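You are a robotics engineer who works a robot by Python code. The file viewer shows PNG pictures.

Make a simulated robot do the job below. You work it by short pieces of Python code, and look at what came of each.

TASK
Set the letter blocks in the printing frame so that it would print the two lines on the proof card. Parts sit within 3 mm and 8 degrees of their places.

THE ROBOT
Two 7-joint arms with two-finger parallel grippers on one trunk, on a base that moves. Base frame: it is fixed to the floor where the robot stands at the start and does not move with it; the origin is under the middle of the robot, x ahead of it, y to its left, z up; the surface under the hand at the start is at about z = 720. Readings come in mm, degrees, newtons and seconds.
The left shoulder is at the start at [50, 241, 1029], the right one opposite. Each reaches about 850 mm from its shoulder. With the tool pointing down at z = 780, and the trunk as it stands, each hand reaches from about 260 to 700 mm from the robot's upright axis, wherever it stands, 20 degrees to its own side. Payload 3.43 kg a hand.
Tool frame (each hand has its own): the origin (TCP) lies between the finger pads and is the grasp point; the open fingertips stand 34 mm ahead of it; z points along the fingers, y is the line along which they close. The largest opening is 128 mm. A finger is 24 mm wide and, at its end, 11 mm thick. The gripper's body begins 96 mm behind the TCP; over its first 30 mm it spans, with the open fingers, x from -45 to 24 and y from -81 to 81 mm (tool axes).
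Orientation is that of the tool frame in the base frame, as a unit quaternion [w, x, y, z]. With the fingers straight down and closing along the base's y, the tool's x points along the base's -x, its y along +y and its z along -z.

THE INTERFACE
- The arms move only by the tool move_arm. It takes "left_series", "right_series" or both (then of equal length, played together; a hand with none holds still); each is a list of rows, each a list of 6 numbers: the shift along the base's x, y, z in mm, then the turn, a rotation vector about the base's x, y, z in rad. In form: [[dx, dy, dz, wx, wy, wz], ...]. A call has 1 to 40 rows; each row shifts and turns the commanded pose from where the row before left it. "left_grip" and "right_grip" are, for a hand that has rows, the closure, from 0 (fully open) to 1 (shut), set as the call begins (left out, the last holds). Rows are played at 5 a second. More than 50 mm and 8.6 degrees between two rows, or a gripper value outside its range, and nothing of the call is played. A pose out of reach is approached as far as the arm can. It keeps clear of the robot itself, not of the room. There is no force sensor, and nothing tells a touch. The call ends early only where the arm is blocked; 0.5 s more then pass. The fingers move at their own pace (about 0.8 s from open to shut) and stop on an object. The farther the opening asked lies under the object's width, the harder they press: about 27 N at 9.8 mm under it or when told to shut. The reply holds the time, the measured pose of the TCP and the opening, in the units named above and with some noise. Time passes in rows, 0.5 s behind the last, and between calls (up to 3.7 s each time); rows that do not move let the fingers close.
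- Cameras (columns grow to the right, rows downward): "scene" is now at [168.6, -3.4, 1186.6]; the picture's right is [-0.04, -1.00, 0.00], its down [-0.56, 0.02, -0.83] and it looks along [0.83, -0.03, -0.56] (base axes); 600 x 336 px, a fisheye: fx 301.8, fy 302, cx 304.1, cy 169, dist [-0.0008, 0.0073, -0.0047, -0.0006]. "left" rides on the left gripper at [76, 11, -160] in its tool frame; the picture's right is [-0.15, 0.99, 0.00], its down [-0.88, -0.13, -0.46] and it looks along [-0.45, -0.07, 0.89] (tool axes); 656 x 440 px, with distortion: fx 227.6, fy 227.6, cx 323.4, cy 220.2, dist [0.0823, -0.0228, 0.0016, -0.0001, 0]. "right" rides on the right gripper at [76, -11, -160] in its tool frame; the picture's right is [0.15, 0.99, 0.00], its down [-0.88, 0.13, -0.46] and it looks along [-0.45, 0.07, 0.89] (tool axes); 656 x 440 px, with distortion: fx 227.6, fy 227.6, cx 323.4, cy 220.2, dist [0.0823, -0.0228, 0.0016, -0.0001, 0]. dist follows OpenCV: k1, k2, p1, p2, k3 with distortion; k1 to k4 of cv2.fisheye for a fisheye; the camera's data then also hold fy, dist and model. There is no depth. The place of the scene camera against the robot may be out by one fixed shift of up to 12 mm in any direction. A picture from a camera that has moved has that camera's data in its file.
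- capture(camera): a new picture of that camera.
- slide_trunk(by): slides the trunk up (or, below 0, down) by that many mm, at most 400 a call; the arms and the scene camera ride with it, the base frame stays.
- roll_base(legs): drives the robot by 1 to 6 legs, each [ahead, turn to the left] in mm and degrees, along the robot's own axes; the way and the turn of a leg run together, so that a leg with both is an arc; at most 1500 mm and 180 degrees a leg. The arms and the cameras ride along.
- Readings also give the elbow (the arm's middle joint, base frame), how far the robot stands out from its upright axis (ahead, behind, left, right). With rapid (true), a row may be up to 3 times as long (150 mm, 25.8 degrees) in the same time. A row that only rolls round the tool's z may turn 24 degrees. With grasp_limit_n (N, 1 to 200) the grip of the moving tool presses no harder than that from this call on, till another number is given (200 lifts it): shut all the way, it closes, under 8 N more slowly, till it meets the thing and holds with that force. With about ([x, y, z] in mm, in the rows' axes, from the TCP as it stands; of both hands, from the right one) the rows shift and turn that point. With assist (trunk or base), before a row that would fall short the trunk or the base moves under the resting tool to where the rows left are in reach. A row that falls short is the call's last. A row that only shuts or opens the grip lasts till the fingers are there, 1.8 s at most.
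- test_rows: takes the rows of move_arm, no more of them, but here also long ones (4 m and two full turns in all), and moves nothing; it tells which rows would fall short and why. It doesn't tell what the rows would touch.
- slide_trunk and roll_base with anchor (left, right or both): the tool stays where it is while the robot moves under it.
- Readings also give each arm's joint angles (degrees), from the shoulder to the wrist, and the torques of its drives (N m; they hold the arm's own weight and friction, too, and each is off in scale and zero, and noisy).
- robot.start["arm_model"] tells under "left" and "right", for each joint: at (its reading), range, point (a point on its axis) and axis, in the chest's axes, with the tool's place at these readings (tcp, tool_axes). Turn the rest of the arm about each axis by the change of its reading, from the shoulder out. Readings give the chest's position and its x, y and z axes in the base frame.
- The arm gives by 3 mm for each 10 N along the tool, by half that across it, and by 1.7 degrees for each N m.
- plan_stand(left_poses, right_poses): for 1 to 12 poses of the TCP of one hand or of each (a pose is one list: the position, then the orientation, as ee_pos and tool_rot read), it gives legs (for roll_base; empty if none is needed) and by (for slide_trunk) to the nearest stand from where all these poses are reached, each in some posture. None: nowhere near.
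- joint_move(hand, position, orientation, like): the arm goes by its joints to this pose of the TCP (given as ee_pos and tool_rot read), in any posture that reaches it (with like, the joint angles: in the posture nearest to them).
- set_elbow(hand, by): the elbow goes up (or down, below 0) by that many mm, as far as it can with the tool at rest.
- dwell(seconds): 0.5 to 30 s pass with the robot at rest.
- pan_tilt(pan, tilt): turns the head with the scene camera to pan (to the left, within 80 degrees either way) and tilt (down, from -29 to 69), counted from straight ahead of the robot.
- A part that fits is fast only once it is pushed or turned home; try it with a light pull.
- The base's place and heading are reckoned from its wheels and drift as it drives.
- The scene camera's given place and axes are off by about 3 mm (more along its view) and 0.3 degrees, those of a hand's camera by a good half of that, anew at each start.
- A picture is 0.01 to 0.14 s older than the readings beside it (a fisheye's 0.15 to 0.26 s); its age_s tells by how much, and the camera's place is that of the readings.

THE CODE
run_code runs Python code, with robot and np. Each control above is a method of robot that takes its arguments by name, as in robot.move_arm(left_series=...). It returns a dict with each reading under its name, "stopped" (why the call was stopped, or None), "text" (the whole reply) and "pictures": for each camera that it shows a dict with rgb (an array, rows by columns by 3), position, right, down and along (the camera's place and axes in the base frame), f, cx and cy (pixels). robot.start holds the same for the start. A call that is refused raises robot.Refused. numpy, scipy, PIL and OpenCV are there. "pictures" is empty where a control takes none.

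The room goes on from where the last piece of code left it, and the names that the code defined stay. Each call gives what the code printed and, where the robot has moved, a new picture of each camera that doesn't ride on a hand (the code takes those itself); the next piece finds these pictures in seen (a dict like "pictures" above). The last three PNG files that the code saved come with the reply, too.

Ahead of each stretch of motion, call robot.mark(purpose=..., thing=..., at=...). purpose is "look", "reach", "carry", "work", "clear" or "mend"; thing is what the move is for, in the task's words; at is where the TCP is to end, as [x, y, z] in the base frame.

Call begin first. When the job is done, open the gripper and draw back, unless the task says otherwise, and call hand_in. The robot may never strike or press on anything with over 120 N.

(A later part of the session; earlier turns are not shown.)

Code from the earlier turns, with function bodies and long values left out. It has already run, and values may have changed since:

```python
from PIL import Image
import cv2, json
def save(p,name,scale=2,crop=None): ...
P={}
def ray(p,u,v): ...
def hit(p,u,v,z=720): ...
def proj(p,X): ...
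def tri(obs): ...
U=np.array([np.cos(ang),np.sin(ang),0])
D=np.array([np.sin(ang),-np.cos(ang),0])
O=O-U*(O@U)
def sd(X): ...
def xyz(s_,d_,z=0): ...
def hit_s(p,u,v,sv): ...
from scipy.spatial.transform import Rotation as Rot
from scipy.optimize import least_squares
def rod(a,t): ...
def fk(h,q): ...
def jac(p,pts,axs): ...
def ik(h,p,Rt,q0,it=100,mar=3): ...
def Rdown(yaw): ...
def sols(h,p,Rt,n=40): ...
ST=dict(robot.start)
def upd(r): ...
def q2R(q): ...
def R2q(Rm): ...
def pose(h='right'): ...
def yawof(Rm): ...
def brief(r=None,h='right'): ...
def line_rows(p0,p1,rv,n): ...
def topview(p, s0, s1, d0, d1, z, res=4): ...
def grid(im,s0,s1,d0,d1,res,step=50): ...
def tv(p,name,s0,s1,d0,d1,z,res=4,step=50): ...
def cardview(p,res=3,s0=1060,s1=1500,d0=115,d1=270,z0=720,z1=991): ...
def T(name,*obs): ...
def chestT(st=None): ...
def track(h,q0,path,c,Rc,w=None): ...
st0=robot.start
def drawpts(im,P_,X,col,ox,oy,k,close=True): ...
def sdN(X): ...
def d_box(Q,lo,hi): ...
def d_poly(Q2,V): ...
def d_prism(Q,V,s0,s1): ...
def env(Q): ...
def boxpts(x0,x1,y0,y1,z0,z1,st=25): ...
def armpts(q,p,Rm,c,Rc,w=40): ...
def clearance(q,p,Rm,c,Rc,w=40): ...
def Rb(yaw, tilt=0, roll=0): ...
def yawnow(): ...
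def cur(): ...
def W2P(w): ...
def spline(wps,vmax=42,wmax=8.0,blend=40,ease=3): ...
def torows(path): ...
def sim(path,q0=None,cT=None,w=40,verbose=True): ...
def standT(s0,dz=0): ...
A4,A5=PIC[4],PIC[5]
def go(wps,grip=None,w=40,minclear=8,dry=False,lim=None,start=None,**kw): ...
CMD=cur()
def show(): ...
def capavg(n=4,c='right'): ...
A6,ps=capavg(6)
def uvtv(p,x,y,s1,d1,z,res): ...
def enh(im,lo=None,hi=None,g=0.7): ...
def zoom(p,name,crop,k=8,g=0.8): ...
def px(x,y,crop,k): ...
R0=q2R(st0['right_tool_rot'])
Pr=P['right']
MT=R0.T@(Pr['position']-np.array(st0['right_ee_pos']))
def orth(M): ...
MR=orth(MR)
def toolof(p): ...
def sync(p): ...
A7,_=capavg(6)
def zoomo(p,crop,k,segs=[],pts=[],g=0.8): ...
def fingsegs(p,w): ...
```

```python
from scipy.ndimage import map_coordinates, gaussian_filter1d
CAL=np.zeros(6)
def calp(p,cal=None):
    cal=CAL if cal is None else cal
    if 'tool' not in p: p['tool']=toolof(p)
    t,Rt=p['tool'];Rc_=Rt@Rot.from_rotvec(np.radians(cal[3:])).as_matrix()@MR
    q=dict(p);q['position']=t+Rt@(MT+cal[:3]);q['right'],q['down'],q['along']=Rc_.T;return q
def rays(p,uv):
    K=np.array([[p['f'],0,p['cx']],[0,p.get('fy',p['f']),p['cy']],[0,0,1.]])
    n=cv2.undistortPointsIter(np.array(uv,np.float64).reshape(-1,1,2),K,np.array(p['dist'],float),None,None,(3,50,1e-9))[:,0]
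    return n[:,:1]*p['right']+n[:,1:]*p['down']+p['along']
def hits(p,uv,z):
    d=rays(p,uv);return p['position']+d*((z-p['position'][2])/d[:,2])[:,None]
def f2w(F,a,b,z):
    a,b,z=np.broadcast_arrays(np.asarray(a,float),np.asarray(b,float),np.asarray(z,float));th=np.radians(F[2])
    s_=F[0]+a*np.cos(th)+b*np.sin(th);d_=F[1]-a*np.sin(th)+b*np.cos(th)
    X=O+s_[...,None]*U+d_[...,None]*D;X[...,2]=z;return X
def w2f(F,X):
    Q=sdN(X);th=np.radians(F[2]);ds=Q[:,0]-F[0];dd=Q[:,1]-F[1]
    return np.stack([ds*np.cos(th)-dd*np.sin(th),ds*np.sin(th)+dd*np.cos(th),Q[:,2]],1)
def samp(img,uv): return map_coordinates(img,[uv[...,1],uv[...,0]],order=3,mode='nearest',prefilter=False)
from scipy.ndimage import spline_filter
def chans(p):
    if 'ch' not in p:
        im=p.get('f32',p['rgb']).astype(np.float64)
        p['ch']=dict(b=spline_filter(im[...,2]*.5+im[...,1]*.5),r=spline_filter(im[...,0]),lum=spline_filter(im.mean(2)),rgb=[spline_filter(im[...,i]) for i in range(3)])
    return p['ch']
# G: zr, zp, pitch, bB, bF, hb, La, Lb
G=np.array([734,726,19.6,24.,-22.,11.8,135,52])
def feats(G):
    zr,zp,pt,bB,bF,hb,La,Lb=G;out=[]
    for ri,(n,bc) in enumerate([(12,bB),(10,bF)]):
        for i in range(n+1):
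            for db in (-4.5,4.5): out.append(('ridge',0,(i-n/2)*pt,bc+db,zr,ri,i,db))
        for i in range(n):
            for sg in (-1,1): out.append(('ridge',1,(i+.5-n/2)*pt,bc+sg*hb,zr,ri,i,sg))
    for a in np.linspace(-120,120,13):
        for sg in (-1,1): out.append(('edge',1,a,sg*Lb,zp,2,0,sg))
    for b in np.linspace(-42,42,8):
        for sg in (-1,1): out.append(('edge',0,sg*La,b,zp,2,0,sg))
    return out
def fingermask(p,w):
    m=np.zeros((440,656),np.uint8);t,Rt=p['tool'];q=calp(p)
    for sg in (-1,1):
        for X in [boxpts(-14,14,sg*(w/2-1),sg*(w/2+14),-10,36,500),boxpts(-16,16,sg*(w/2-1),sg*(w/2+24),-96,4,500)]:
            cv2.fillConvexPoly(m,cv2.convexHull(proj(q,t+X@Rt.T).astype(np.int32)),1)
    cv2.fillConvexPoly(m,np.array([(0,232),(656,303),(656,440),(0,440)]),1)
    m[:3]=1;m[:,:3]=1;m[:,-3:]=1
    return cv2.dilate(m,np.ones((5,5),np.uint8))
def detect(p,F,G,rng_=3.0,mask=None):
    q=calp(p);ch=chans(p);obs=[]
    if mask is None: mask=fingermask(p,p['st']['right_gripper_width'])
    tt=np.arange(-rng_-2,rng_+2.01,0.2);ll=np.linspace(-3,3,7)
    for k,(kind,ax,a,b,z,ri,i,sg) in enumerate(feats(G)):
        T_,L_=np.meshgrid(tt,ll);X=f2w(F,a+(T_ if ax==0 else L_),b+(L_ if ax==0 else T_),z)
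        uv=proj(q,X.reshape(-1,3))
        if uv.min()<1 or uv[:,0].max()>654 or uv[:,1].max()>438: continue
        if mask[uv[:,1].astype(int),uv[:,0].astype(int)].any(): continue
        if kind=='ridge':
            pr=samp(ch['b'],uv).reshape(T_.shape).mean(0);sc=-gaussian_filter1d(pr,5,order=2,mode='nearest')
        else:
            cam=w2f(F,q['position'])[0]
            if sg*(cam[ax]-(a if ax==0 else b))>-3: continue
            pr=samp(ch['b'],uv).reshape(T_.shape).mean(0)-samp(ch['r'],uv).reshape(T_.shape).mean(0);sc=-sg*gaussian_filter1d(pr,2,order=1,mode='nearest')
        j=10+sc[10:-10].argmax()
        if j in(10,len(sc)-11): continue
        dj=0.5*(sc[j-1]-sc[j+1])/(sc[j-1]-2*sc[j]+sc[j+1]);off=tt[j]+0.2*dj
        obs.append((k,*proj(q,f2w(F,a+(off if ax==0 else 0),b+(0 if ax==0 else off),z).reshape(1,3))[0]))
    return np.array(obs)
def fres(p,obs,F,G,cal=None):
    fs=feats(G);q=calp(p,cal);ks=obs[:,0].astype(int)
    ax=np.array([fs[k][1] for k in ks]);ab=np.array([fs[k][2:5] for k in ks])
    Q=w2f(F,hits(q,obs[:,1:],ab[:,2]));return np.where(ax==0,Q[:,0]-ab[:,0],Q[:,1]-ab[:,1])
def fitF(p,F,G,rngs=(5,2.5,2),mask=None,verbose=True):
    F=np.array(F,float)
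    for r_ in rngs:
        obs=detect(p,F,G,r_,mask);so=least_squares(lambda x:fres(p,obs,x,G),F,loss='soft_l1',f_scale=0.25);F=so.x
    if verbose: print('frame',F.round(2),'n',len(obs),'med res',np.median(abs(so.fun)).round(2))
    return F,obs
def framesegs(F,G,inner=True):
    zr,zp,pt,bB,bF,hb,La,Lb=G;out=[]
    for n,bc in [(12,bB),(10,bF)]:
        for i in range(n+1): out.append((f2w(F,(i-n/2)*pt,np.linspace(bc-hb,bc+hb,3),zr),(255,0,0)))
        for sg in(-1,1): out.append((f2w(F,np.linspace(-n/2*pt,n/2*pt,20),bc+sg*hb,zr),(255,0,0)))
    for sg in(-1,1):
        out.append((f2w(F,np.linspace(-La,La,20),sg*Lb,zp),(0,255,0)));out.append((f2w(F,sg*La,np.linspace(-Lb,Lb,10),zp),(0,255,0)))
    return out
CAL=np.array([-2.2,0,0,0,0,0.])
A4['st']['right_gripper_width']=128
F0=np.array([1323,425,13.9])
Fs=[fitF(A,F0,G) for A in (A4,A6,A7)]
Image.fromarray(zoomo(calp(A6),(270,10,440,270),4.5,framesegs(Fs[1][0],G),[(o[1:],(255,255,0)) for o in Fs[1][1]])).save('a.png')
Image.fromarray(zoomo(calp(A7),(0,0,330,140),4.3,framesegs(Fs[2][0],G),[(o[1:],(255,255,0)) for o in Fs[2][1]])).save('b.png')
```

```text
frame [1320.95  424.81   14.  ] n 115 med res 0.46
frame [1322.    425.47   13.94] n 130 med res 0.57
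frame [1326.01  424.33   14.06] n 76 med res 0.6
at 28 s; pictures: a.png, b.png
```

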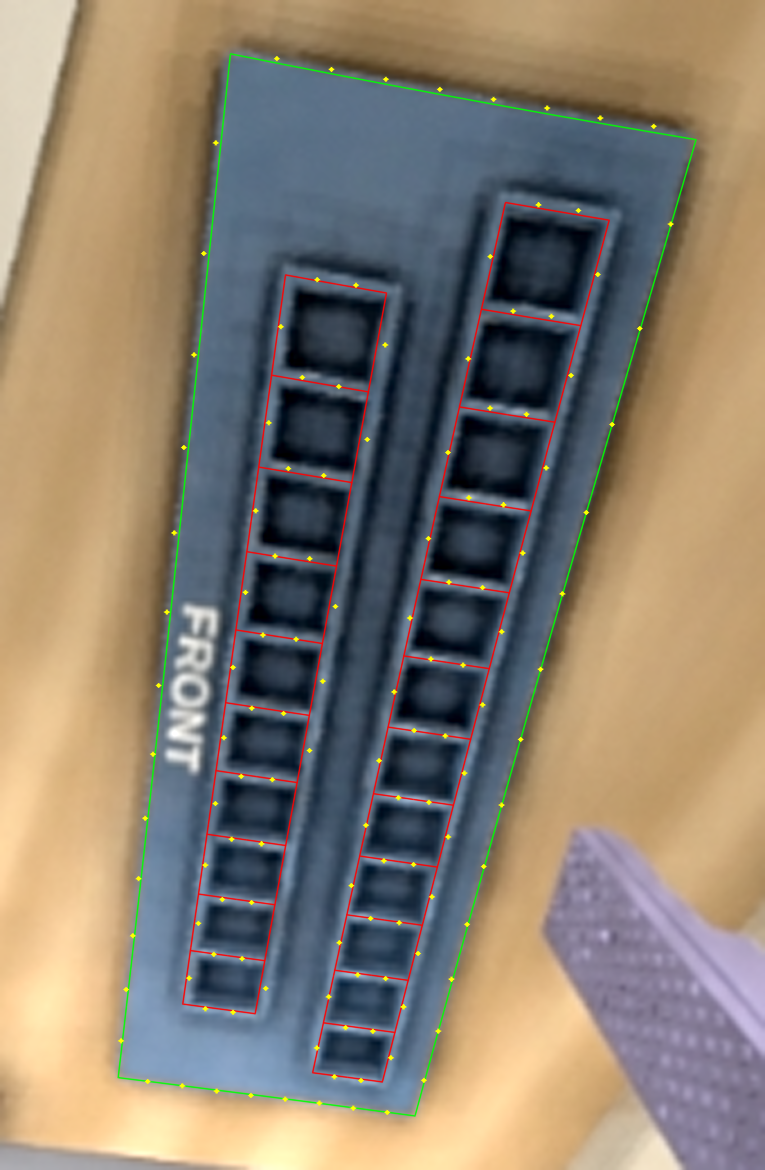

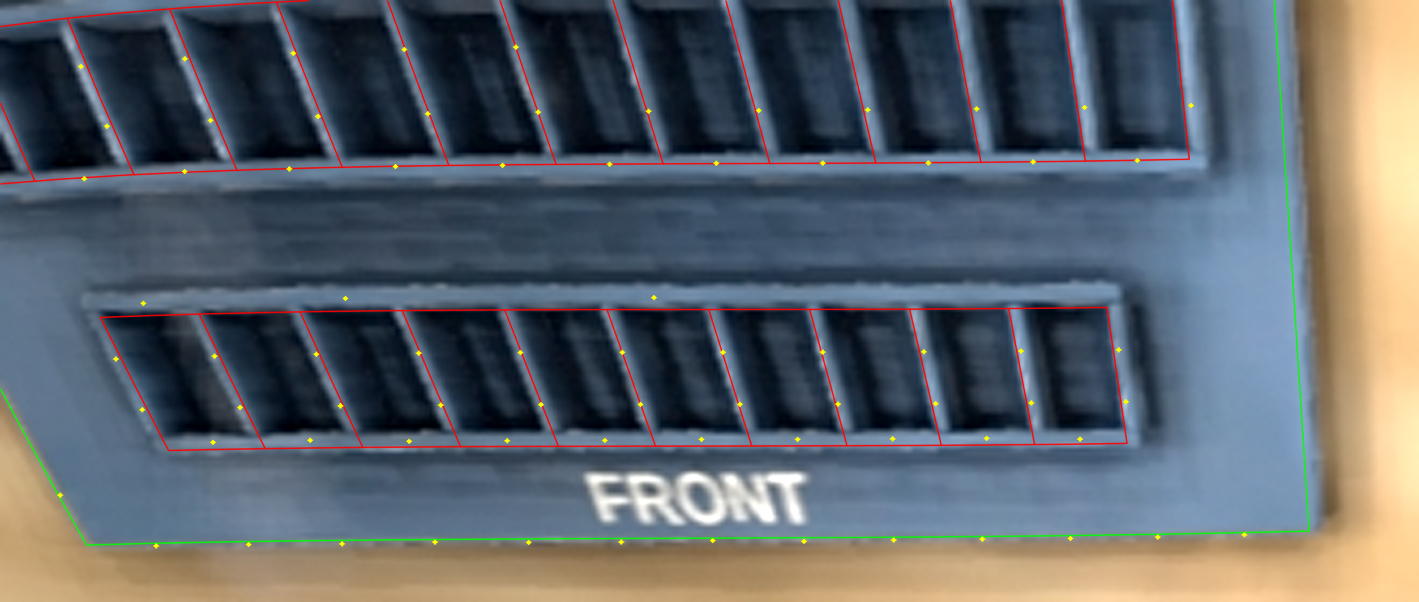

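```python
# fingertip corner observations (pixel), tool-frame places; gap e = visual pad set-back
FT=[(128.1,-1,12,px(560,147,(200,160),11)),(128.1,-1,-12,px(563,430,(200,160),11)),(128.1,1,12,px(903-715,157,(380,180),11)),(128.1,1,-12,px(829-715,410,(380,180),11)),
    (38.2,-1,12,px(364,179,(270,165),11)),(38.2,1,12,px(864,246,(270,165),11)),(38.2,1,-12,px(815,510,(270,165),11))]
def tipres(cal,e):
    q=calp(dict(A7,tool=(np.zeros(3),np.eye(3))),cal)
    return np.concatenate([proj(q,[x,sg*(w/2+e),34])[0]-uv for w,sg,x,uv in FT])
def BA(groups,Fs,G,cal,fixG=(),wpose=1/0.4,it=3):
    for _ in range(it):
        global CAL
        CAL=cal
        views=[(gi,p,w) for gi,g in enumerate(groups) for p,w in g]
        obs=[fitF(p,Fs[gi],G,(3,2.5) if _==0 else (2.5,2),mask=p.get('mask'),verbose=False)[1] for gi,p,w in views]
        ng=len(groups);G0=G.copy()
        def un(x): return x[:8],x[8:14],x[14],x[15:15+3*ng].reshape(-1,3),x[15+3*ng:].reshape(-1,3)
        def res(x):
            G_,c_,e,F_,dv=un(x)
            r_=[fres(p,o,F_[gi]+dv[i]*[1,1,0.1],G_,c_)*w for i,((gi,p,w),o) in enumerate(zip(views,obs))]
            return np.concatenate(r_+[tipres(c_,e)*1.0,c_[:3]/1.5*0.25,c_[3:]/0.15*0.25,np.concatenate([dv[i]*wpose*0.25*w for i,(gi,p,w) in enumerate(views)]),[(G_[k]-G0[k])*100 for k in fixG]])
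        so=least_squares(res,np.r_[G,cal,1.2,np.ravel(Fs),np.zeros(3*len(views))],loss='soft_l1',f_scale=0.3)
        G,cal,e,Fs,dv=un(so.x)
    cov=np.linalg.inv(so.jac.T@so.jac)*0.25**2
    print('G',G.round(2),'+-',np.sqrt(np.diag(cov))[:8].round(2));print('cal',cal.round(2),np.sqrt(np.diag(cov))[8:14].round(2),'e',round(e,2));print('F',Fs.round(2),'dv',dv.round(2).tolist(),'med',np.median(abs(so.fun)).round(3),'tips',tipres(cal,e).round(1))
    CAL=cal;return Fs,G,cal
G=np.array([734,726,19.6,24.,-20.5,12.2,135.5,52])
Fs,G,CAL=BA([[(A4,0.4),(A6,1),(A7,1)]],np.array([[1323,425,14.]]),G,CAL)
F=Fs[0]
Image.fromarray(zoomo(calp(A6),(270,10,440,270),4.5,framesegs(F,G))).save('a.png')
Image.fromarray(zoomo(calp(A7),(0,0,330,140),4.3,framesegs(F,G))).save('b.png')
Image.fromarray(zoomo(calp(A7),(190,0,330,140),9,[])).save('c.png')
```

```text
G [739.56 730.12  19.44  24.08 -19.93  12.22 134.31  51.88] +- [0.72 0.81 0.04 0.1  0.09 0.04 0.26 0.12]
cal [-1.55 -0.15 -1.1  -0.06 -0.15  0.07] [0.39 0.23 0.68 0.04 0.07 0.09] e 1.42
F [[1322.61  424.59   13.98]] dv [[-1.75, -0.81, -0.19], [-0.03, -0.04, -0.18], [0.21, 0.15, 0.21]] med 0.107 tips [ 0.1  0.  -0.1 -0.   0.5 -0.2 -0.2  0.4 -0.1 -0.3  0.1  0.  -0.5  0.1]
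at 28 s; pictures: a.png, b.png, c.png
```

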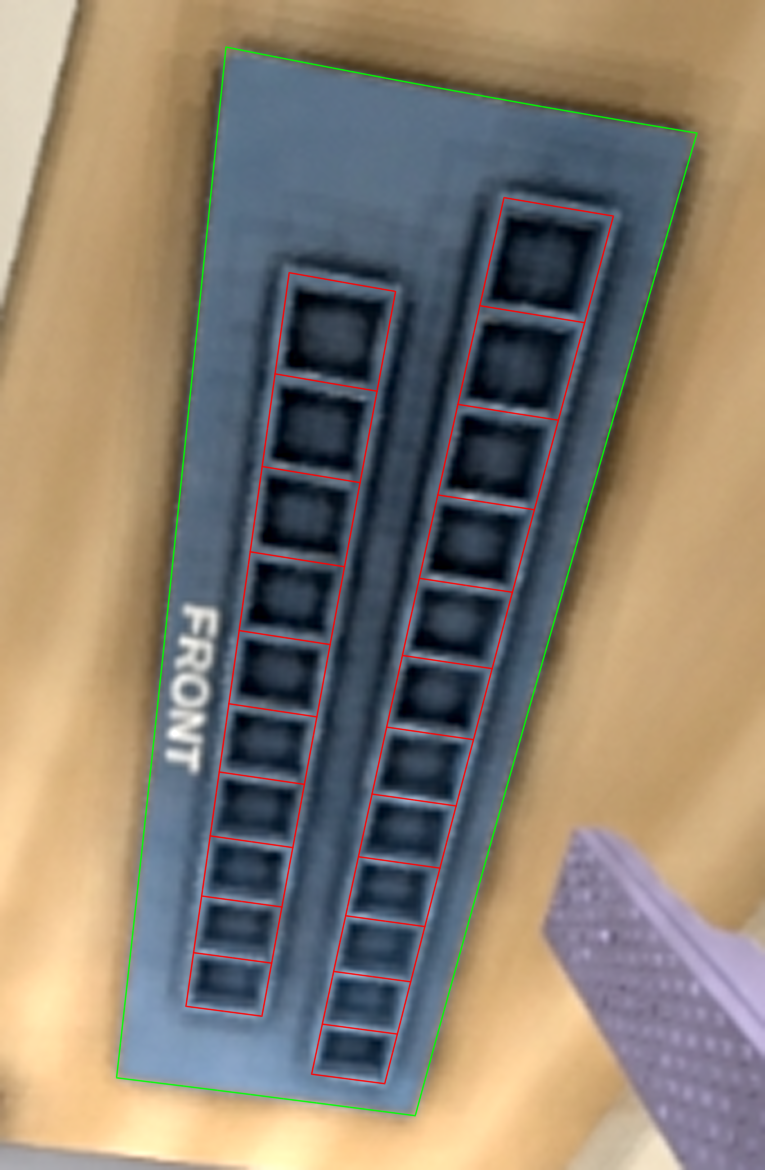

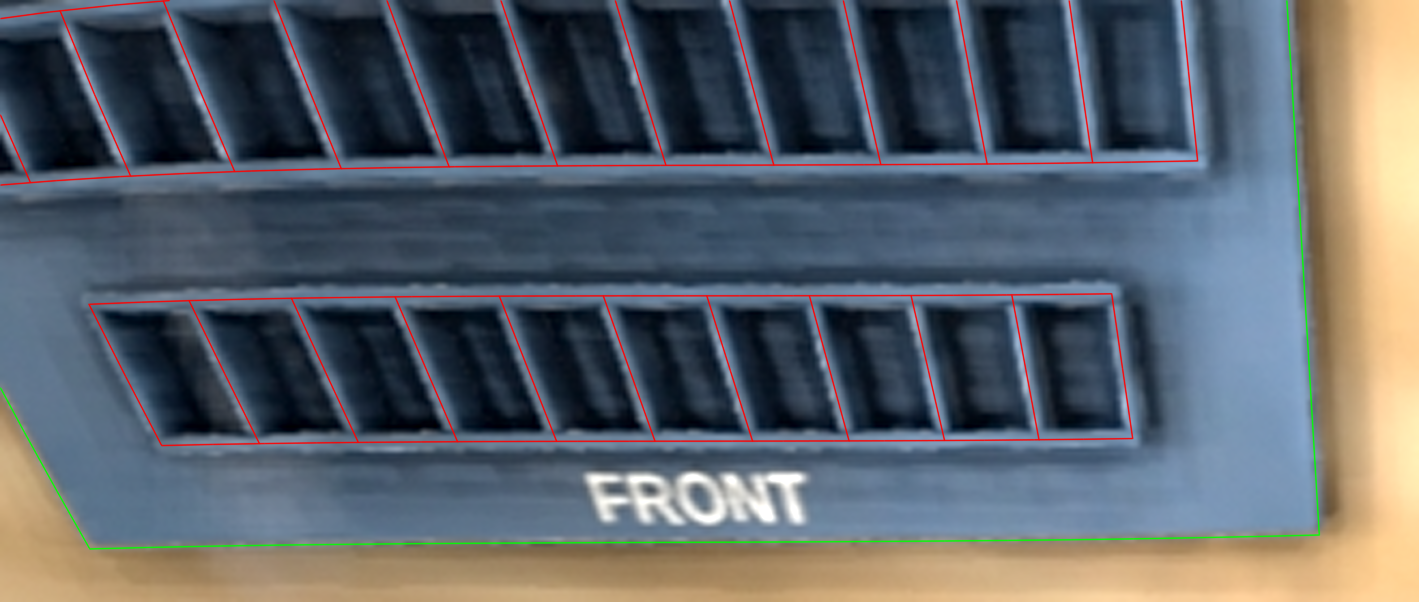

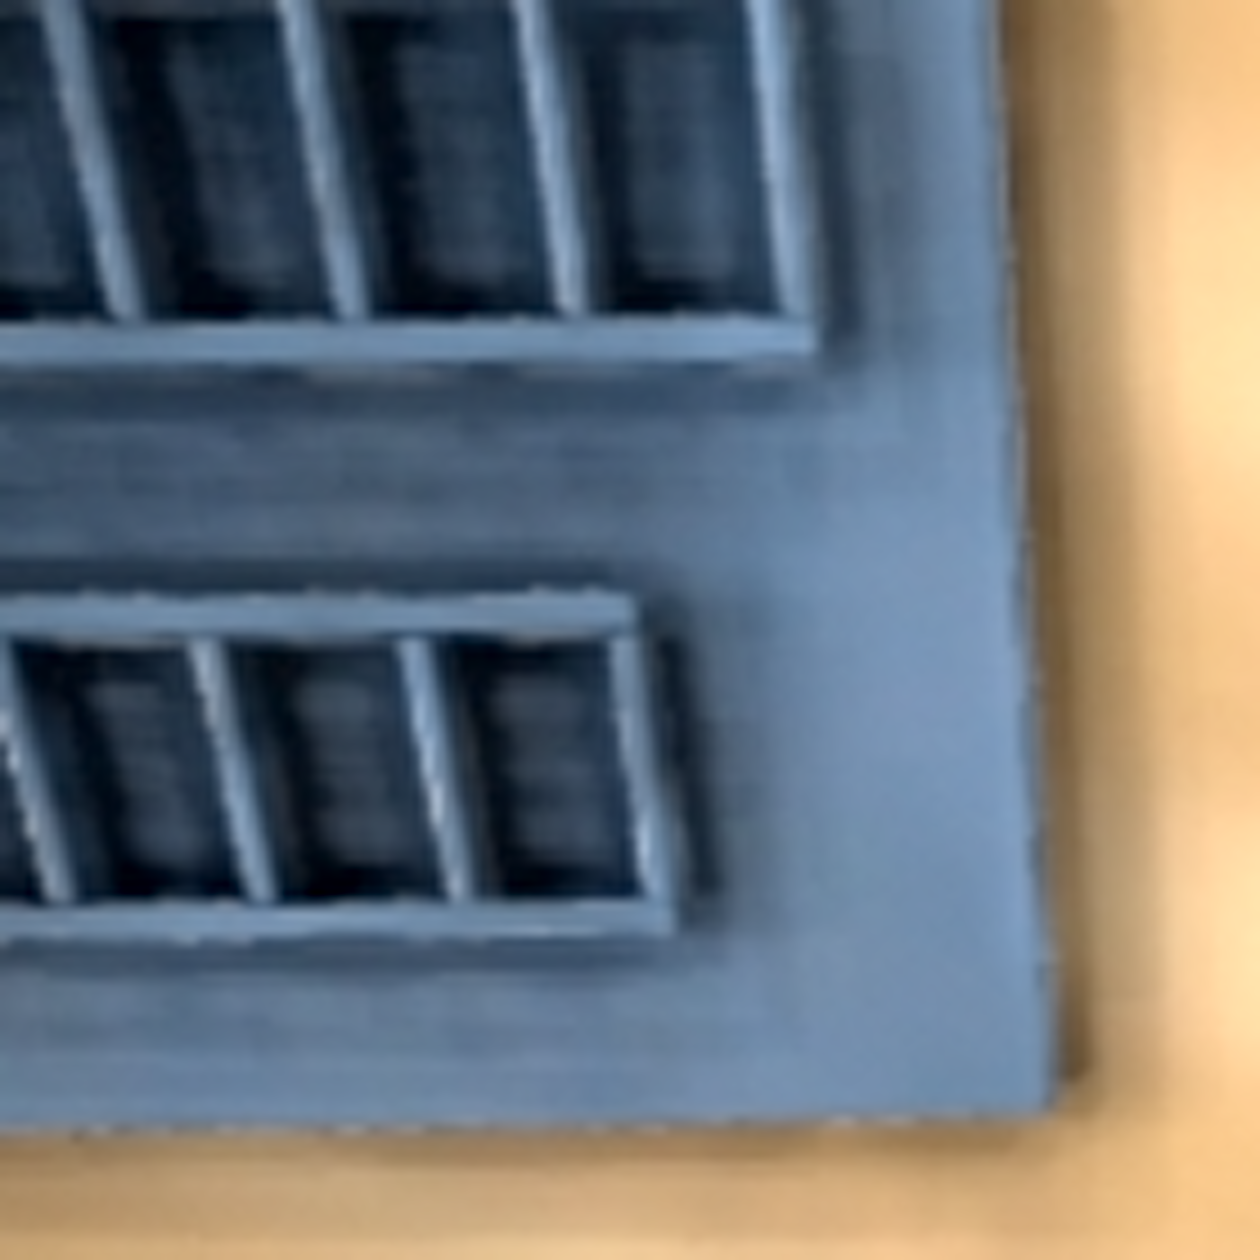

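```python
def b2w(B,x,y,z):
    # B=(s,d,phi): phi = direction of the block's long axis, as the tool yaw (bench) that closes along it; x across, y along
    x,y,z=np.broadcast_arrays(np.asarray(x,float),np.asarray(y,float),np.asarray(z,float))
    Rm=Rb(B[2]);X=xyz(B[0],B[1],0)+x[...,None]*Rm[:,0]+y[...,None]*Rm[:,1];X[...,2]=z;return X
def w2b(B,X):
    Rm=Rb(B[2]);Q=np.atleast_2d(X)-xyz(B[0],B[1],0);return np.stack([Q@Rm[:,0],Q@Rm[:,1]],1)
def topobs(p,B,z,wx,wy,r_,blank=False,mask=None):
    q=calp(p);ch=chans(p);tt=np.arange(-r_-1,r_+1.01,0.2);obs=[]
    for ax,h,hl in [(0,wx/2,wy/2),(1,wy/2,wx/2)]:
        for sg in(-1,1):
            for l0 in np.linspace(-hl+3,hl-3,5):
                T_,L_=np.meshgrid(sg*(h+tt),l0+np.linspace(-1.2,1.2,3))
                uv=proj(q,(b2w(B,T_,L_,z) if ax==0 else b2w(B,L_,T_,z)).reshape(-1,3))
                if uv.min()<1 or uv[:,0].max()>654 or uv[:,1].max()>438: continue
                if mask is not None and mask[uv[:,1].astype(int),uv[:,0].astype(int)].any(): continue
                if blank:
                    sc=np.sqrt(sum(gaussian_filter1d(samp(c,uv).reshape(T_.shape).mean(0),1.5,order=1,mode='nearest')**2 for c in ch['rgb']))
                else: sc=-gaussian_filter1d(samp(ch['b'],uv).reshape(T_.shape).mean(0),1.5,order=1,mode='nearest')
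                j=5+sc[5:-5].argmax()
                if j in(5,len(sc)-6): continue
                off=tt[j]+0.2*0.5*(sc[j-1]-sc[j+1])/(sc[j-1]-2*sc[j]+sc[j+1])
                X=b2w(B,sg*(h+off),l0,z) if ax==0 else b2w(B,l0,sg*(h+off),z)
                obs.append((ax,sg,*proj(q,X.reshape(1,3))[0]))
    return np.array(obs)
def fitB(p,B,z,wx=16,wy=20,free=False,blank=False,rs=(4,2,1.5),mask=None,verbose=True):
    x=np.r_[B[:3],wx,wy].astype(float);q=calp(p)
    for r_ in rs:
        obs=topobs(p,x,z,x[3],x[4],r_,blank,mask);X=hits(q,obs[:,2:],z)
        def res(y):
            Q=w2b(y,X);return np.r_[np.where(obs[:,0]==0,Q[:,0]-obs[:,1]*y[3]/2,Q[:,1]-obs[:,1]*y[4]/2),(y[3:]-[wx,wy])*(0.02 if free and r_<3 else 3)]
        so=least_squares(res,x,loss='soft_l1',f_scale=0.3);x=so.x
    if verbose: print('block',x.round(2),'n',len(obs),'res',np.median(abs(so.fun)).round(2))
    return x
def blocksegs(B,z,wx=16,wy=20,z0=None,col=(0,255,0)):
    xs=np.array([-1,1,1,-1,-1])*wx/2;ys=np.array([-1,-1,1,1,-1])*wy/2
    out=[(b2w(B,xs,ys,z),col)]
    if z0 is not None:
        out.append((b2w(B,xs,ys,z0),(255,0,0)))
        for i in range(4): out.append((b2w(B,xs[i],ys[i],[z0,z]),(255,0,0)))
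    return out
init=dict(E=(1032,401,7),R=(1087,377,-4),T1=(1091,474,-20),G=(1028,467,-90),T2=(972,462,-37))
BL={}
for z in (748,754):
  for k,B in init.items():
    print(z,k,end=' ');BL[k]=fitB(A7,B,z,free=True)
for n,(u,v),(u2,v2) in [('E',(905,330),(371.5,335)),('R',(781,354),(423,321)),('T2',(1112,221),(322,379)),('F',(925,466),(310,261)),('H',(1092,507),(193,236))]:
    a4=calp(A4);a4['position']=a4['position']+U*1.75+D*.8
    X,e=tri([(calp(A7),u/2-.25,v/2-.25),(a4,u2/2-.25,v2/2-.25)]);print(n,sd(X).round(1),e)
sg=[];[sg.extend(blocksegs(B,754,B[3],B[4],724)) for B in BL.values()]
Image.fromarray(zoomo(calp(A7),(395,20,620,135),6.3,sg)).save('a.png')
Image.fromarray(zoomo(calp(A7),(310,130,480,200),8,sg)).save('b.png')
```

```text
748 E block [1032.82  402.05    8.03   15.12   18.74] n 20 res 0.06
748 R block [1086.67  378.28   -4.77   14.98   18.83] n 20 res 0.05
748 T1 block [1090.86  474.96  -18.61   14.56   19.21] n 20 res 0.03
748 G block [1027.89  467.78  -92.8    14.33   19.99] n 20 res 0.04
748 T2 block [972.34 461.19 -33.    15.22  19.95] n 20 res 0.05
754 E block [1036.39  402.79    8.02   14.72   18.25] n 20 res 0.05
754 R block [1088.81  379.66   -4.77   14.59   18.33] n 20 res 0.04
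754 T1 block [1092.89  473.78  -18.59   14.18   18.7 ] n 20 res 0.03
754 G block [1031.59  466.79  -92.8    13.96   19.45] n 20 res 0.04
754 T2 block [977.5  460.37 -33.26  14.79  19.44] n 20 res 0.05
E [1029.7  401.   742.2] [array([-0.2, -0. ]), array([-0.1,  0. ])]
R [1085.2  377.1  743.3] [array([0., 0.]), array([0., 0.])]
T2 [967.8 461.7 741.4] [array([-2.9,  0.6]), array([-0.8,  0.4])]
F [985.8 332.9 747. ] [array([-0.1, -0. ]), array([-0.1,  0. ])]
H [883.1 327.5 745.7] [array([-1.2, -0.1]), array([-0.6,  0.2])]
at 28 s; pictures: a.png, b.png
```

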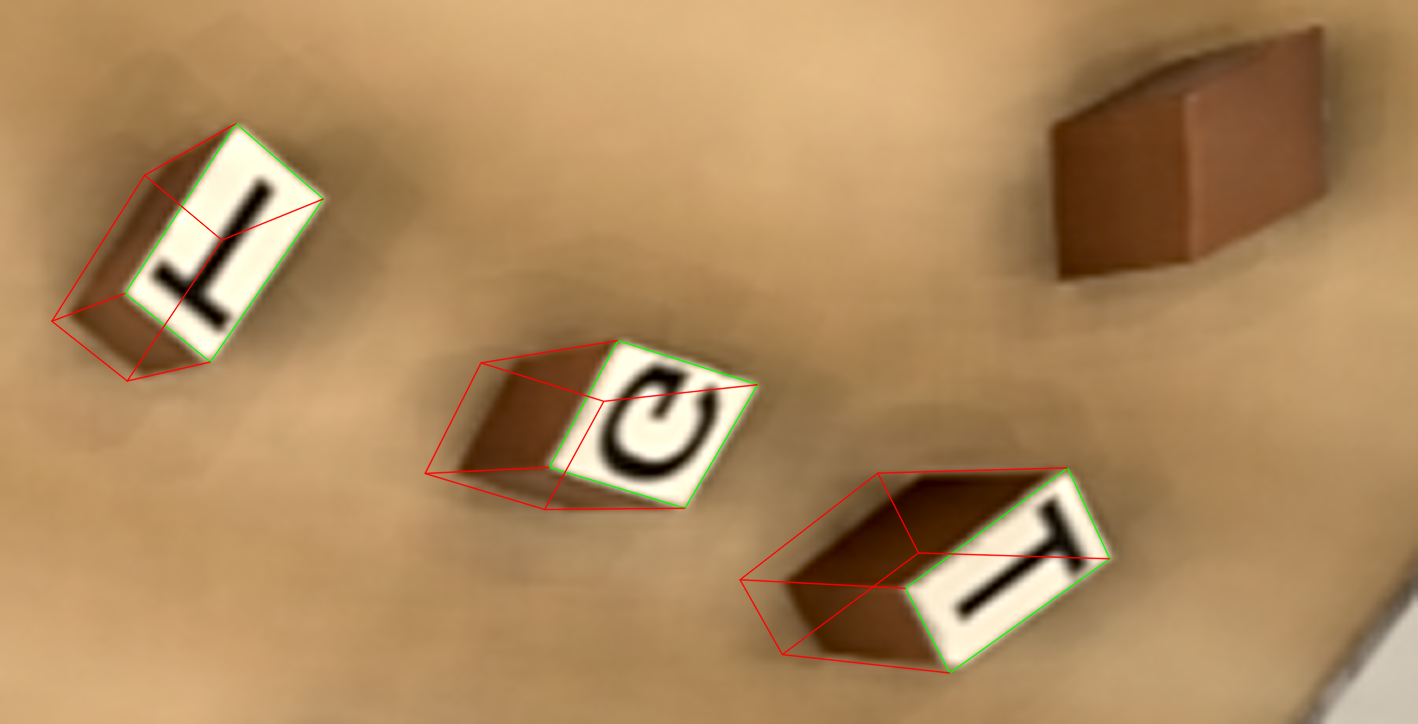

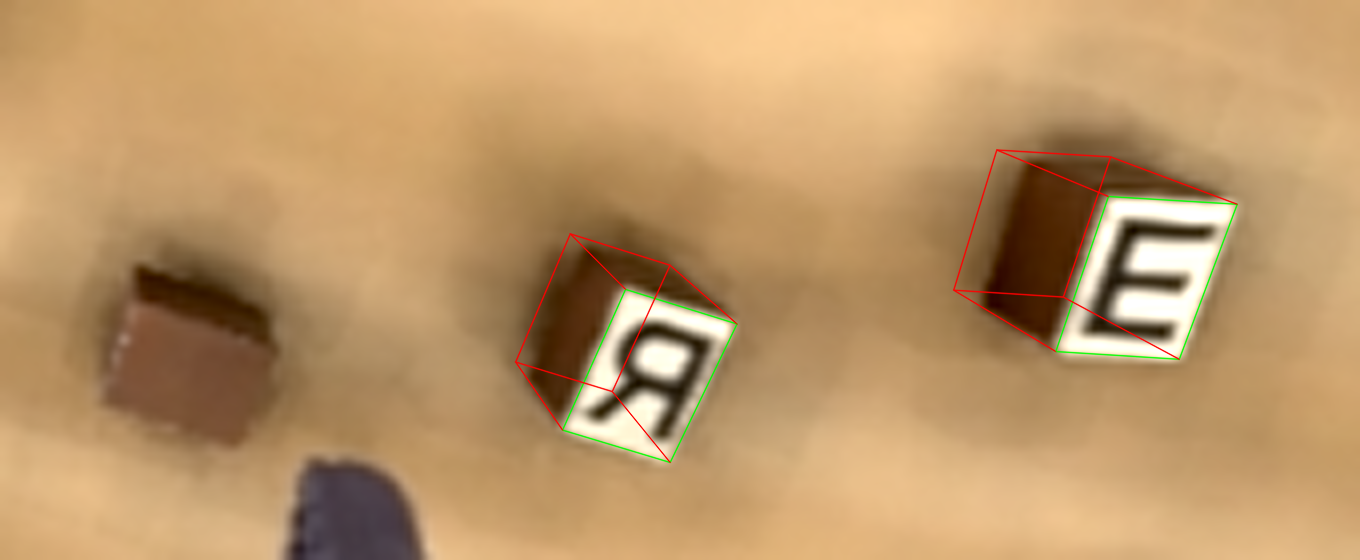

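```python
def boxfit(p,tops,bots,zt,B0):
    q=calp(p)
    def res(x):
        r_=[]
        for pts,z in ((tops,zt+x[5]),(bots,zt)):
            C=proj(q,b2w(x,np.array([-1,1,1,-1])*x[3]/2,np.array([-1,-1,1,1])*x[4]/2,z))
            for uv in pts:
                e=C-uv;r_+=list(e[np.linalg.norm(e,axis=1).argmin()])
        return r_
    so=least_squares(res,np.r_[B0,15,19,20]);print(so.x.round(2),np.abs(so.fun).max().round(2));return so.x
f=lambda L_,c=(395,20),k=6.3:[np.array(px(x,y,c,k)) for x,y in L_]
for zt in (720,723):
    boxfit(A7,f([(1190,95),(1322,25),(1327,190),(1193,260)]),f([(1053,128),(1058,281),(1178,60)]),zt,(966,500,40))
    boxfit(A7,f([(1068,467),(1110,558),(950,672),(903,588)]),f([(783,585),(822,652),(922,478)]),zt,(968,462,-33))
    boxfit(A7,f([(619,340),(758,385),(686,509),(549,467)]),f([(460,472),(521,357)]),zt,(1025,468,-93))
    boxfit(A7,f([(1108,196),(1238,204),(1179,359),(1057,351)],(310,130),8),f([(985,306),(1031,160)],(310,130),8),zt,(1030,401,8))
    boxfit(A7,f([(131,299),(277,346),(240,447),(101,400)],(310,130),8),f([(137,265),(266,307)],(310,130),8),zt,(1143,364,-94))
# card base plate / table points between A6 and A7
c6,c7=calp(A6),calp(A7)
X,e=tri([(c6,575/2-.25,11/2-.25),(c7,82/2-.25,320/2-.25)]);print('card base corner',sd(X).round(1),e)
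X,e=tri([(c6,*px(168,797,(240,150),8)),(c7,*px(137,265,(310,130),8))]);print('blank foot',sd(X).round(1),e)
X,e=tri([(c6,*px(147,852,(240,150),8)),(c7,*px(101,400,(310,130),8))]);print('blank top',sd(X).round(1),e)
X,e=tri([(c6,*px(240,815,(240,150),8)),(c7,*px(137,265,(310,130),8))]);print('blank foot',sd(X).round(1),e)
X,e=tri([(c6,*px(222,872,(240,150),8)),(c7,*px(131,299,(310,130),8))]);print('blank top',sd(X).round(1),e)
```

```text
[976.17 506.81  32.82  14.54  18.53  30.92] 12.48
[968.11 461.85 -33.06  14.84  20.23  23.15] 0.72
[1023.88  468.76  -93.     14.78   20.61   21.78] 0.11
[1028.96  401.36    7.83   15.47   19.29   21.66] 0.28
[1142.67  364.02  -95.76   14.28   19.71   19.17] 0.48
[969.09 510.51  40.7   14.81  19.13  18.92] 0.41
[970.46 461.48 -33.06  14.66  19.99  22.88] 0.72
[1025.57  468.3   -93.     14.61   20.37   21.52] 0.11
[1030.59  401.7     7.83   15.29   19.06   21.41] 0.28
[1142.97  364.8   -95.76   14.11   19.47   18.95] 0.48
card base corner [1439.7  308.7  722.8] [array([0.2, 0. ]), array([0.1, 0.2])]
blank foot [1149.   363.6  712.8] [array([ 4.5, -0.1]), array([0.2, 6.2])]
blank top [1153.2  358.1  739.6] [array([ 0.1, -0. ]), array([0. , 0.1])]
blank foot [1151.1  371.6  717.8] [array([ 0., -0.]), array([0., 0.])]
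blank top [1152.2  371.9  737.7] [array([-0.2,  0. ]), array([-0. , -0.3])]
at 28 s; pictures: none, as the robot has not moved
```

```python
np.set_printoptions(precision=2)
ZT=720.;HL=22.;HB=19.
B=fitB(A7,(1142.7,364,-275.8),ZT+HB,15,20,blank=True,rs=(1.5,1.2))
LOG=[]
def settle():
    p,_=capavg(5);sync(p);p['tool']=toolof(p);p['cur']=cur();return p
robot.mark(purpose="reach",thing="blank block",at=xyz(B[0],B[1],765.5).tolist())
c0=cur();tg=np.array([B[0],B[1],765.5,-275.8,0,0])
go([np.r_[tg[:2],790,tg[3:]],tg],vmax=25,blend=12,w=38)
p=settle();print('err',p['cur']-tg)
```

```text
block [1142.65  363.63 -276.64   14.94   20.06] n 17 res 0.18
rows 5 ok True clear (np.float64(46.6), 'card', 'hand', 5) end (np.float64(46.6), 'card', 'hand') limit (np.float64(25.6), 2, 0) q [ 19. 113. -96.  98. -46.  20.  47.] elb [1079.  268. 1279.]
t 29.3 stop None at [1141.   366.3  766.6 -275.8   -0.3   -0.1] w 38.2 q [20.8, 113.1, -97.2, 97.4, -43.9, 20.5, 44.4] elb [1078.  264. 1278.] chest [1071.2 -266.4 1182.3] hd -0.63 clear (np.float64(49.0), 'card', 'hand')
err [-2.6   1.8  -0.08 -0.03 -0.31  0.01]
at 29 s; pictures: scene
```

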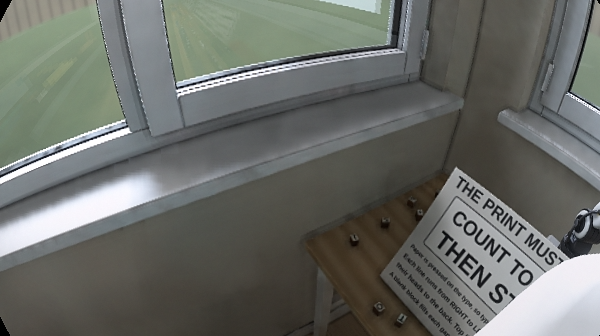

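```python
A8=settle();print('err',A8['cur']-tg)
B8=fitB(A8,B,ZT+HB,15,20,blank=True,rs=(2,1.2))
Image.fromarray(zoomo(calp(A8),(275,160,385,250),12,blocksegs(B8,ZT+HB,15,20,ZT)+fingsegs(calp(A8),38.2)[:0])).save('a.png');save(A8,'b.png')
```

```text
err [-2.6   1.8  -0.08 -0.03 -0.31  0.01]
block [1140.77  363.12 -291.74   14.98   20.03] n 12 res 0.27
at 29 s; pictures: a.png, b.png
```

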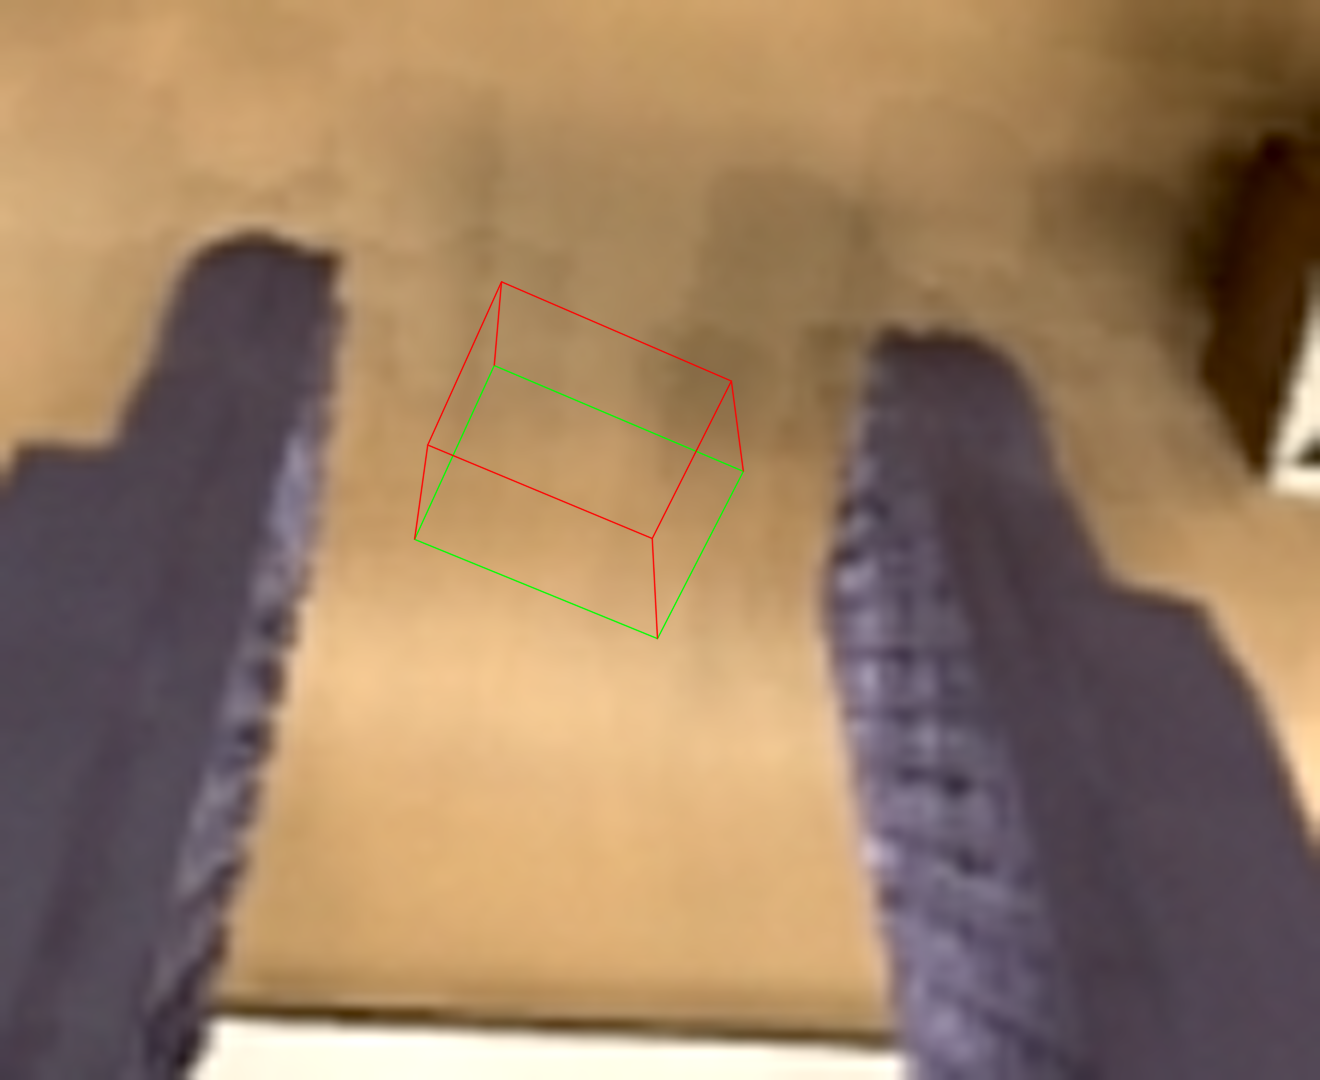

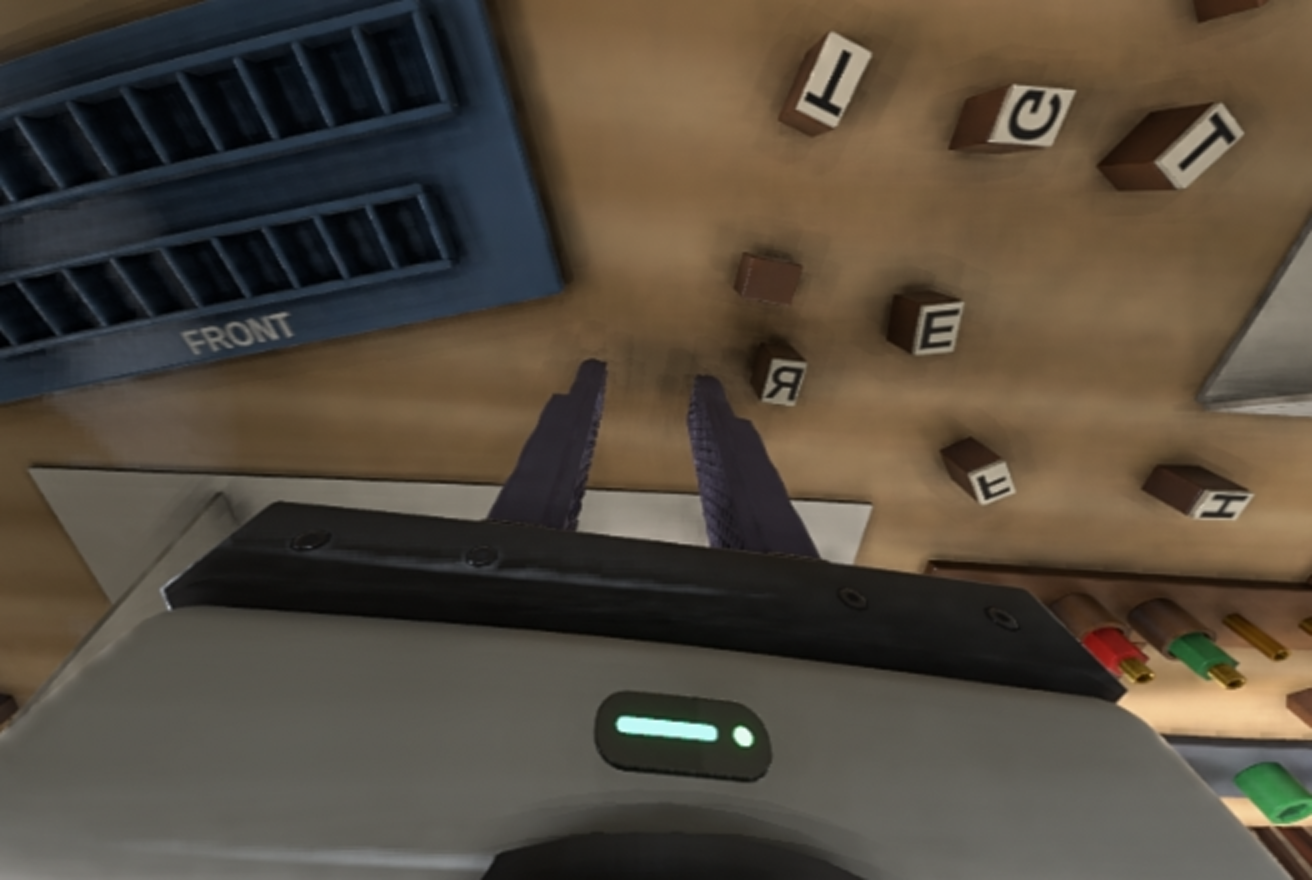

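```python
print(sd(hit(calp(A8),772/2,283/2,739)))
for k,B_ in dict(E=(1030,401.5,8),R=(1085,377,-4.8),T1=(1089,476,-18.6),G=(1025,468.5,-93),T2=(968,462,-33)).items():
    print(k);fitB(A7,B_,742,15,20);BL[k]=fitB(A8,B_,742,15,20)
F8,_=fitF(A8,F,G)
zoom(A8,'a.png',(345,105,425,215),11);tv(calp(A8),'b.png',1000,1200,330,500,739,6.5)
```

```text
[1093.7   415.68  739.  ]
E
block [1029.25  401.31    7.97   15.15   19.69] n 20 res 0.2
block [1027.46  400.91    9.21   15.1    19.8 ] n 20 res 0.22
R
block [1084.55  376.9    -4.62   15.08   19.76] n 20 res 0.19
block [1082.66  376.64   -5.25   15.     19.87] n 20 res 0.08
T1
block [1088.83  476.15  -18.62   14.99   19.93] n 20 res 0.08
block [1086.94  475.86  -18.54   14.97   19.93] n 20 res 0.09
G
block [1024.2   468.78  -92.78   14.94   20.16] n 20 res 0.16
block [1022.38  468.48  -92.52   14.91   20.21] n 20 res 0.17
T2
block [967.12 461.98 -32.35  15.14  20.14] n 20 res 0.16
block [965.12 461.51 -32.12  15.04  20.16] n 20 res 0.2
frame [1320.12  425.07   13.89] n 76 med res 0.13
at 29 s; pictures: a.png, b.png
```

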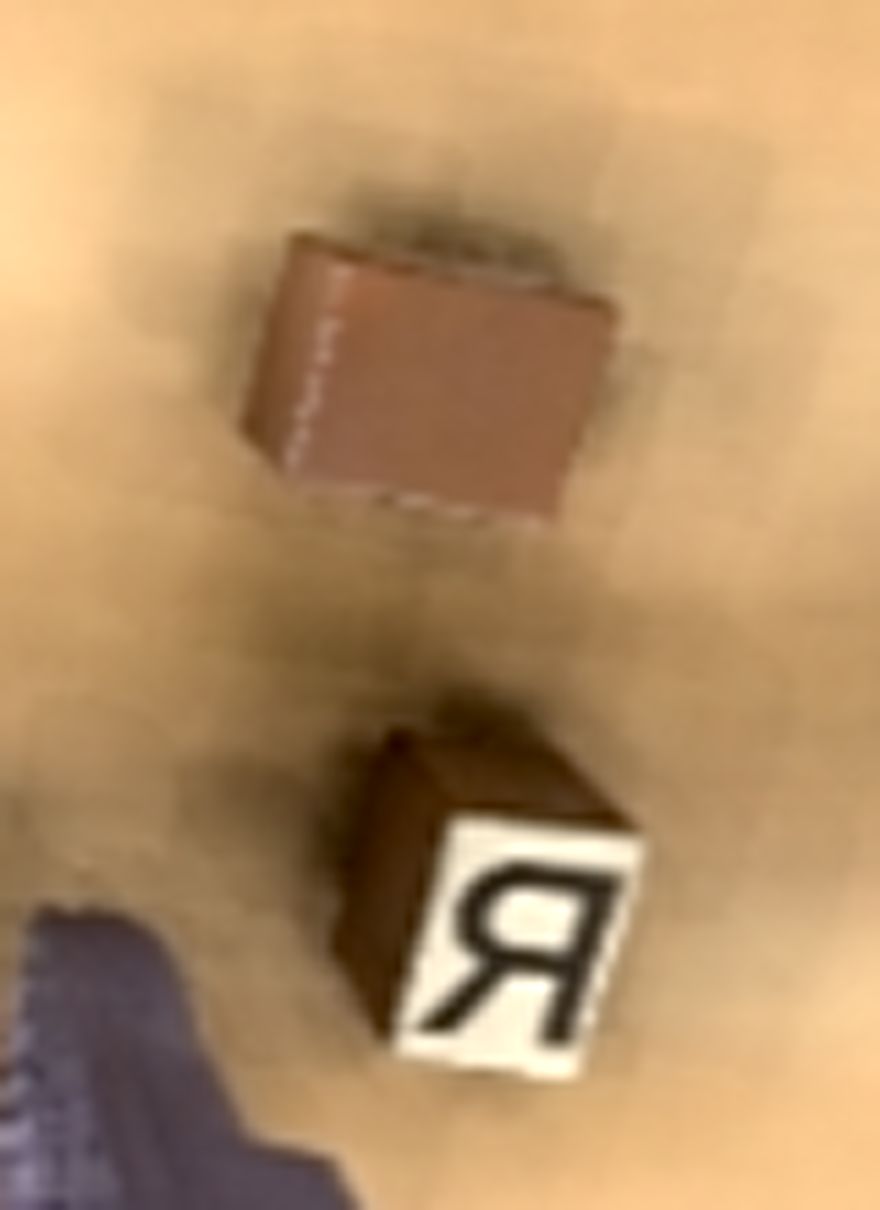

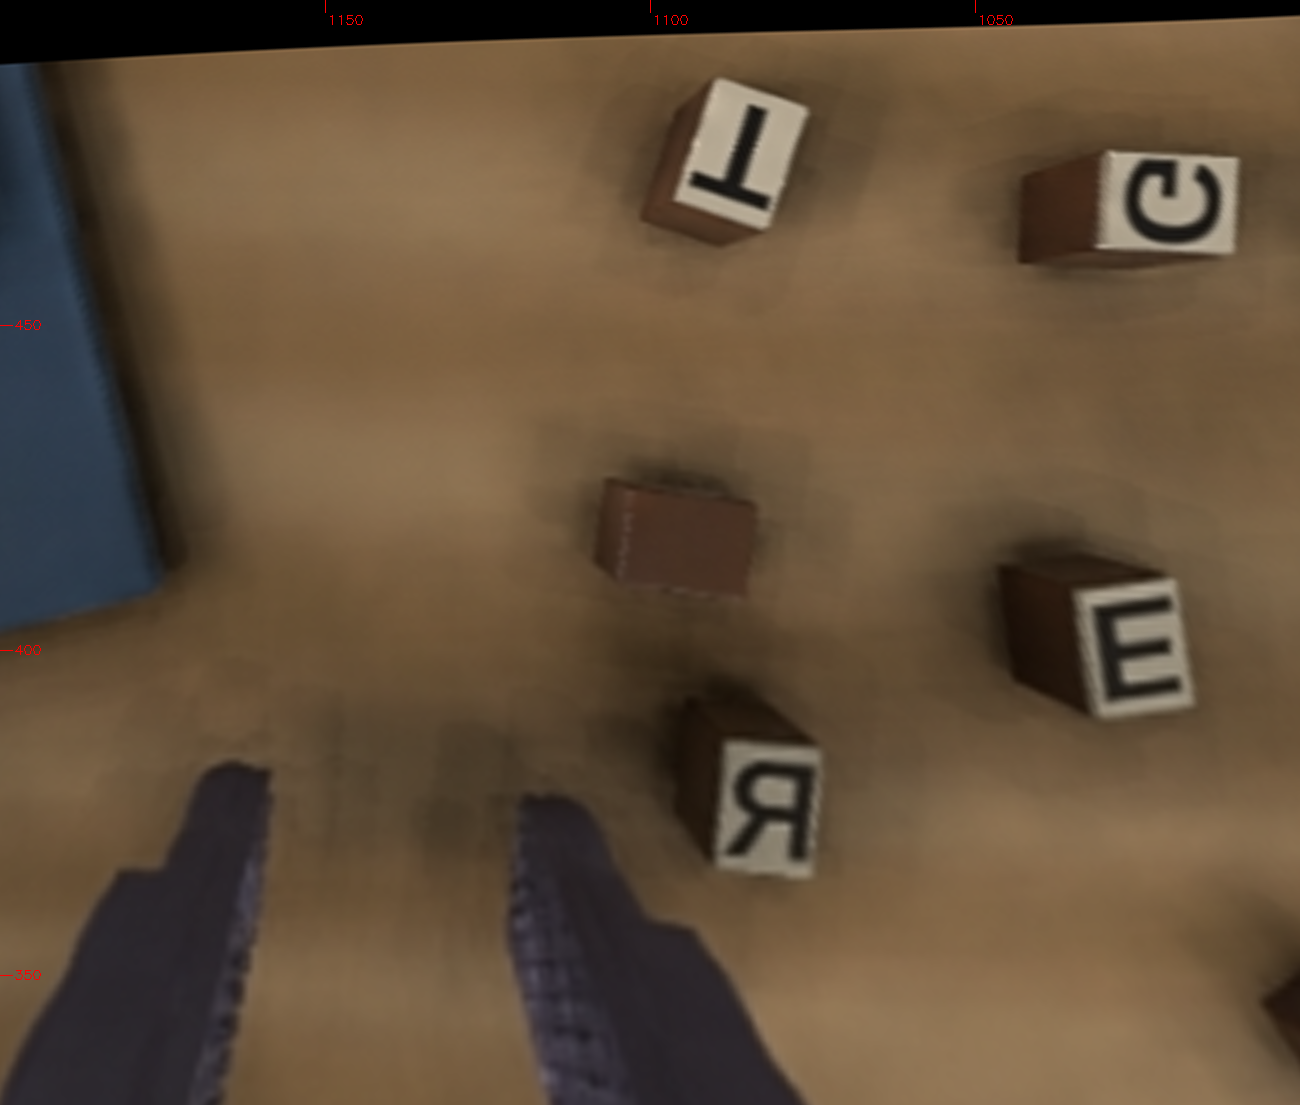

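```python
B=fitB(A8,(1093.9,415.9,-276),ZT+HB,15,20,blank=True,rs=(1.5,1.2))
robot.mark(purpose="reach",thing="blank block",at=xyz(B[0],B[1],765.5).tolist())
c0=cur();tg=np.array([B[0],B[1],765.5,-275.8,0,0])
go([np.r_[c0[:2],800,c0[3:]],np.r_[tg[:2],800,tg[3:]],tg],vmax=25,blend=15,w=38)
A9=settle();print('err',A9['cur']-tg)
B9=fitB(A9,B,ZT+HB,15,20,blank=True,rs=(2.5,1.2));F9,_=fitF(A9,F8,G)
Image.fromarray(zoomo(calp(A9),(275,160,385,250),12,blocksegs(B9,ZT+HB,15,20,ZT))).save('a.png');save(A9,'b.png')
```

```text
block [1094.14  417.19 -279.07   15.01   20.03] n 19 res 0.15
rows 8 ok True clear (np.float64(17.6), 'sill', 'hand', 5) end (np.float64(41.3), 'sill', 'hand') limit (np.float64(28.3), 2, 3) q [  37.  113. -113.   85.  -35.   28.   27.] elb [1047.  268. 1258.]
t 31.4 stop None at [1095.4  418.3  767.1 -275.7    0.3   -0.2] w 38.2 q [37.7, 112.3, -113.4, 84.5, -35.6, 28.0, 28.3] elb [1048.  269. 1256.] chest [1072.2 -267.2 1184.6] hd -0.63 clear (np.float64(40.2), 'sill', 'hand')
err [ 2.11  0.08  0.63  0.08  0.22 -0.12]
block [1095.47  416.1  -277.89   14.86   19.93] n 20 res 0.21
frame [1322.46  425.34   13.91] n 70 med res 0.12
at 31 s; pictures: scene, a.png, b.png
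```

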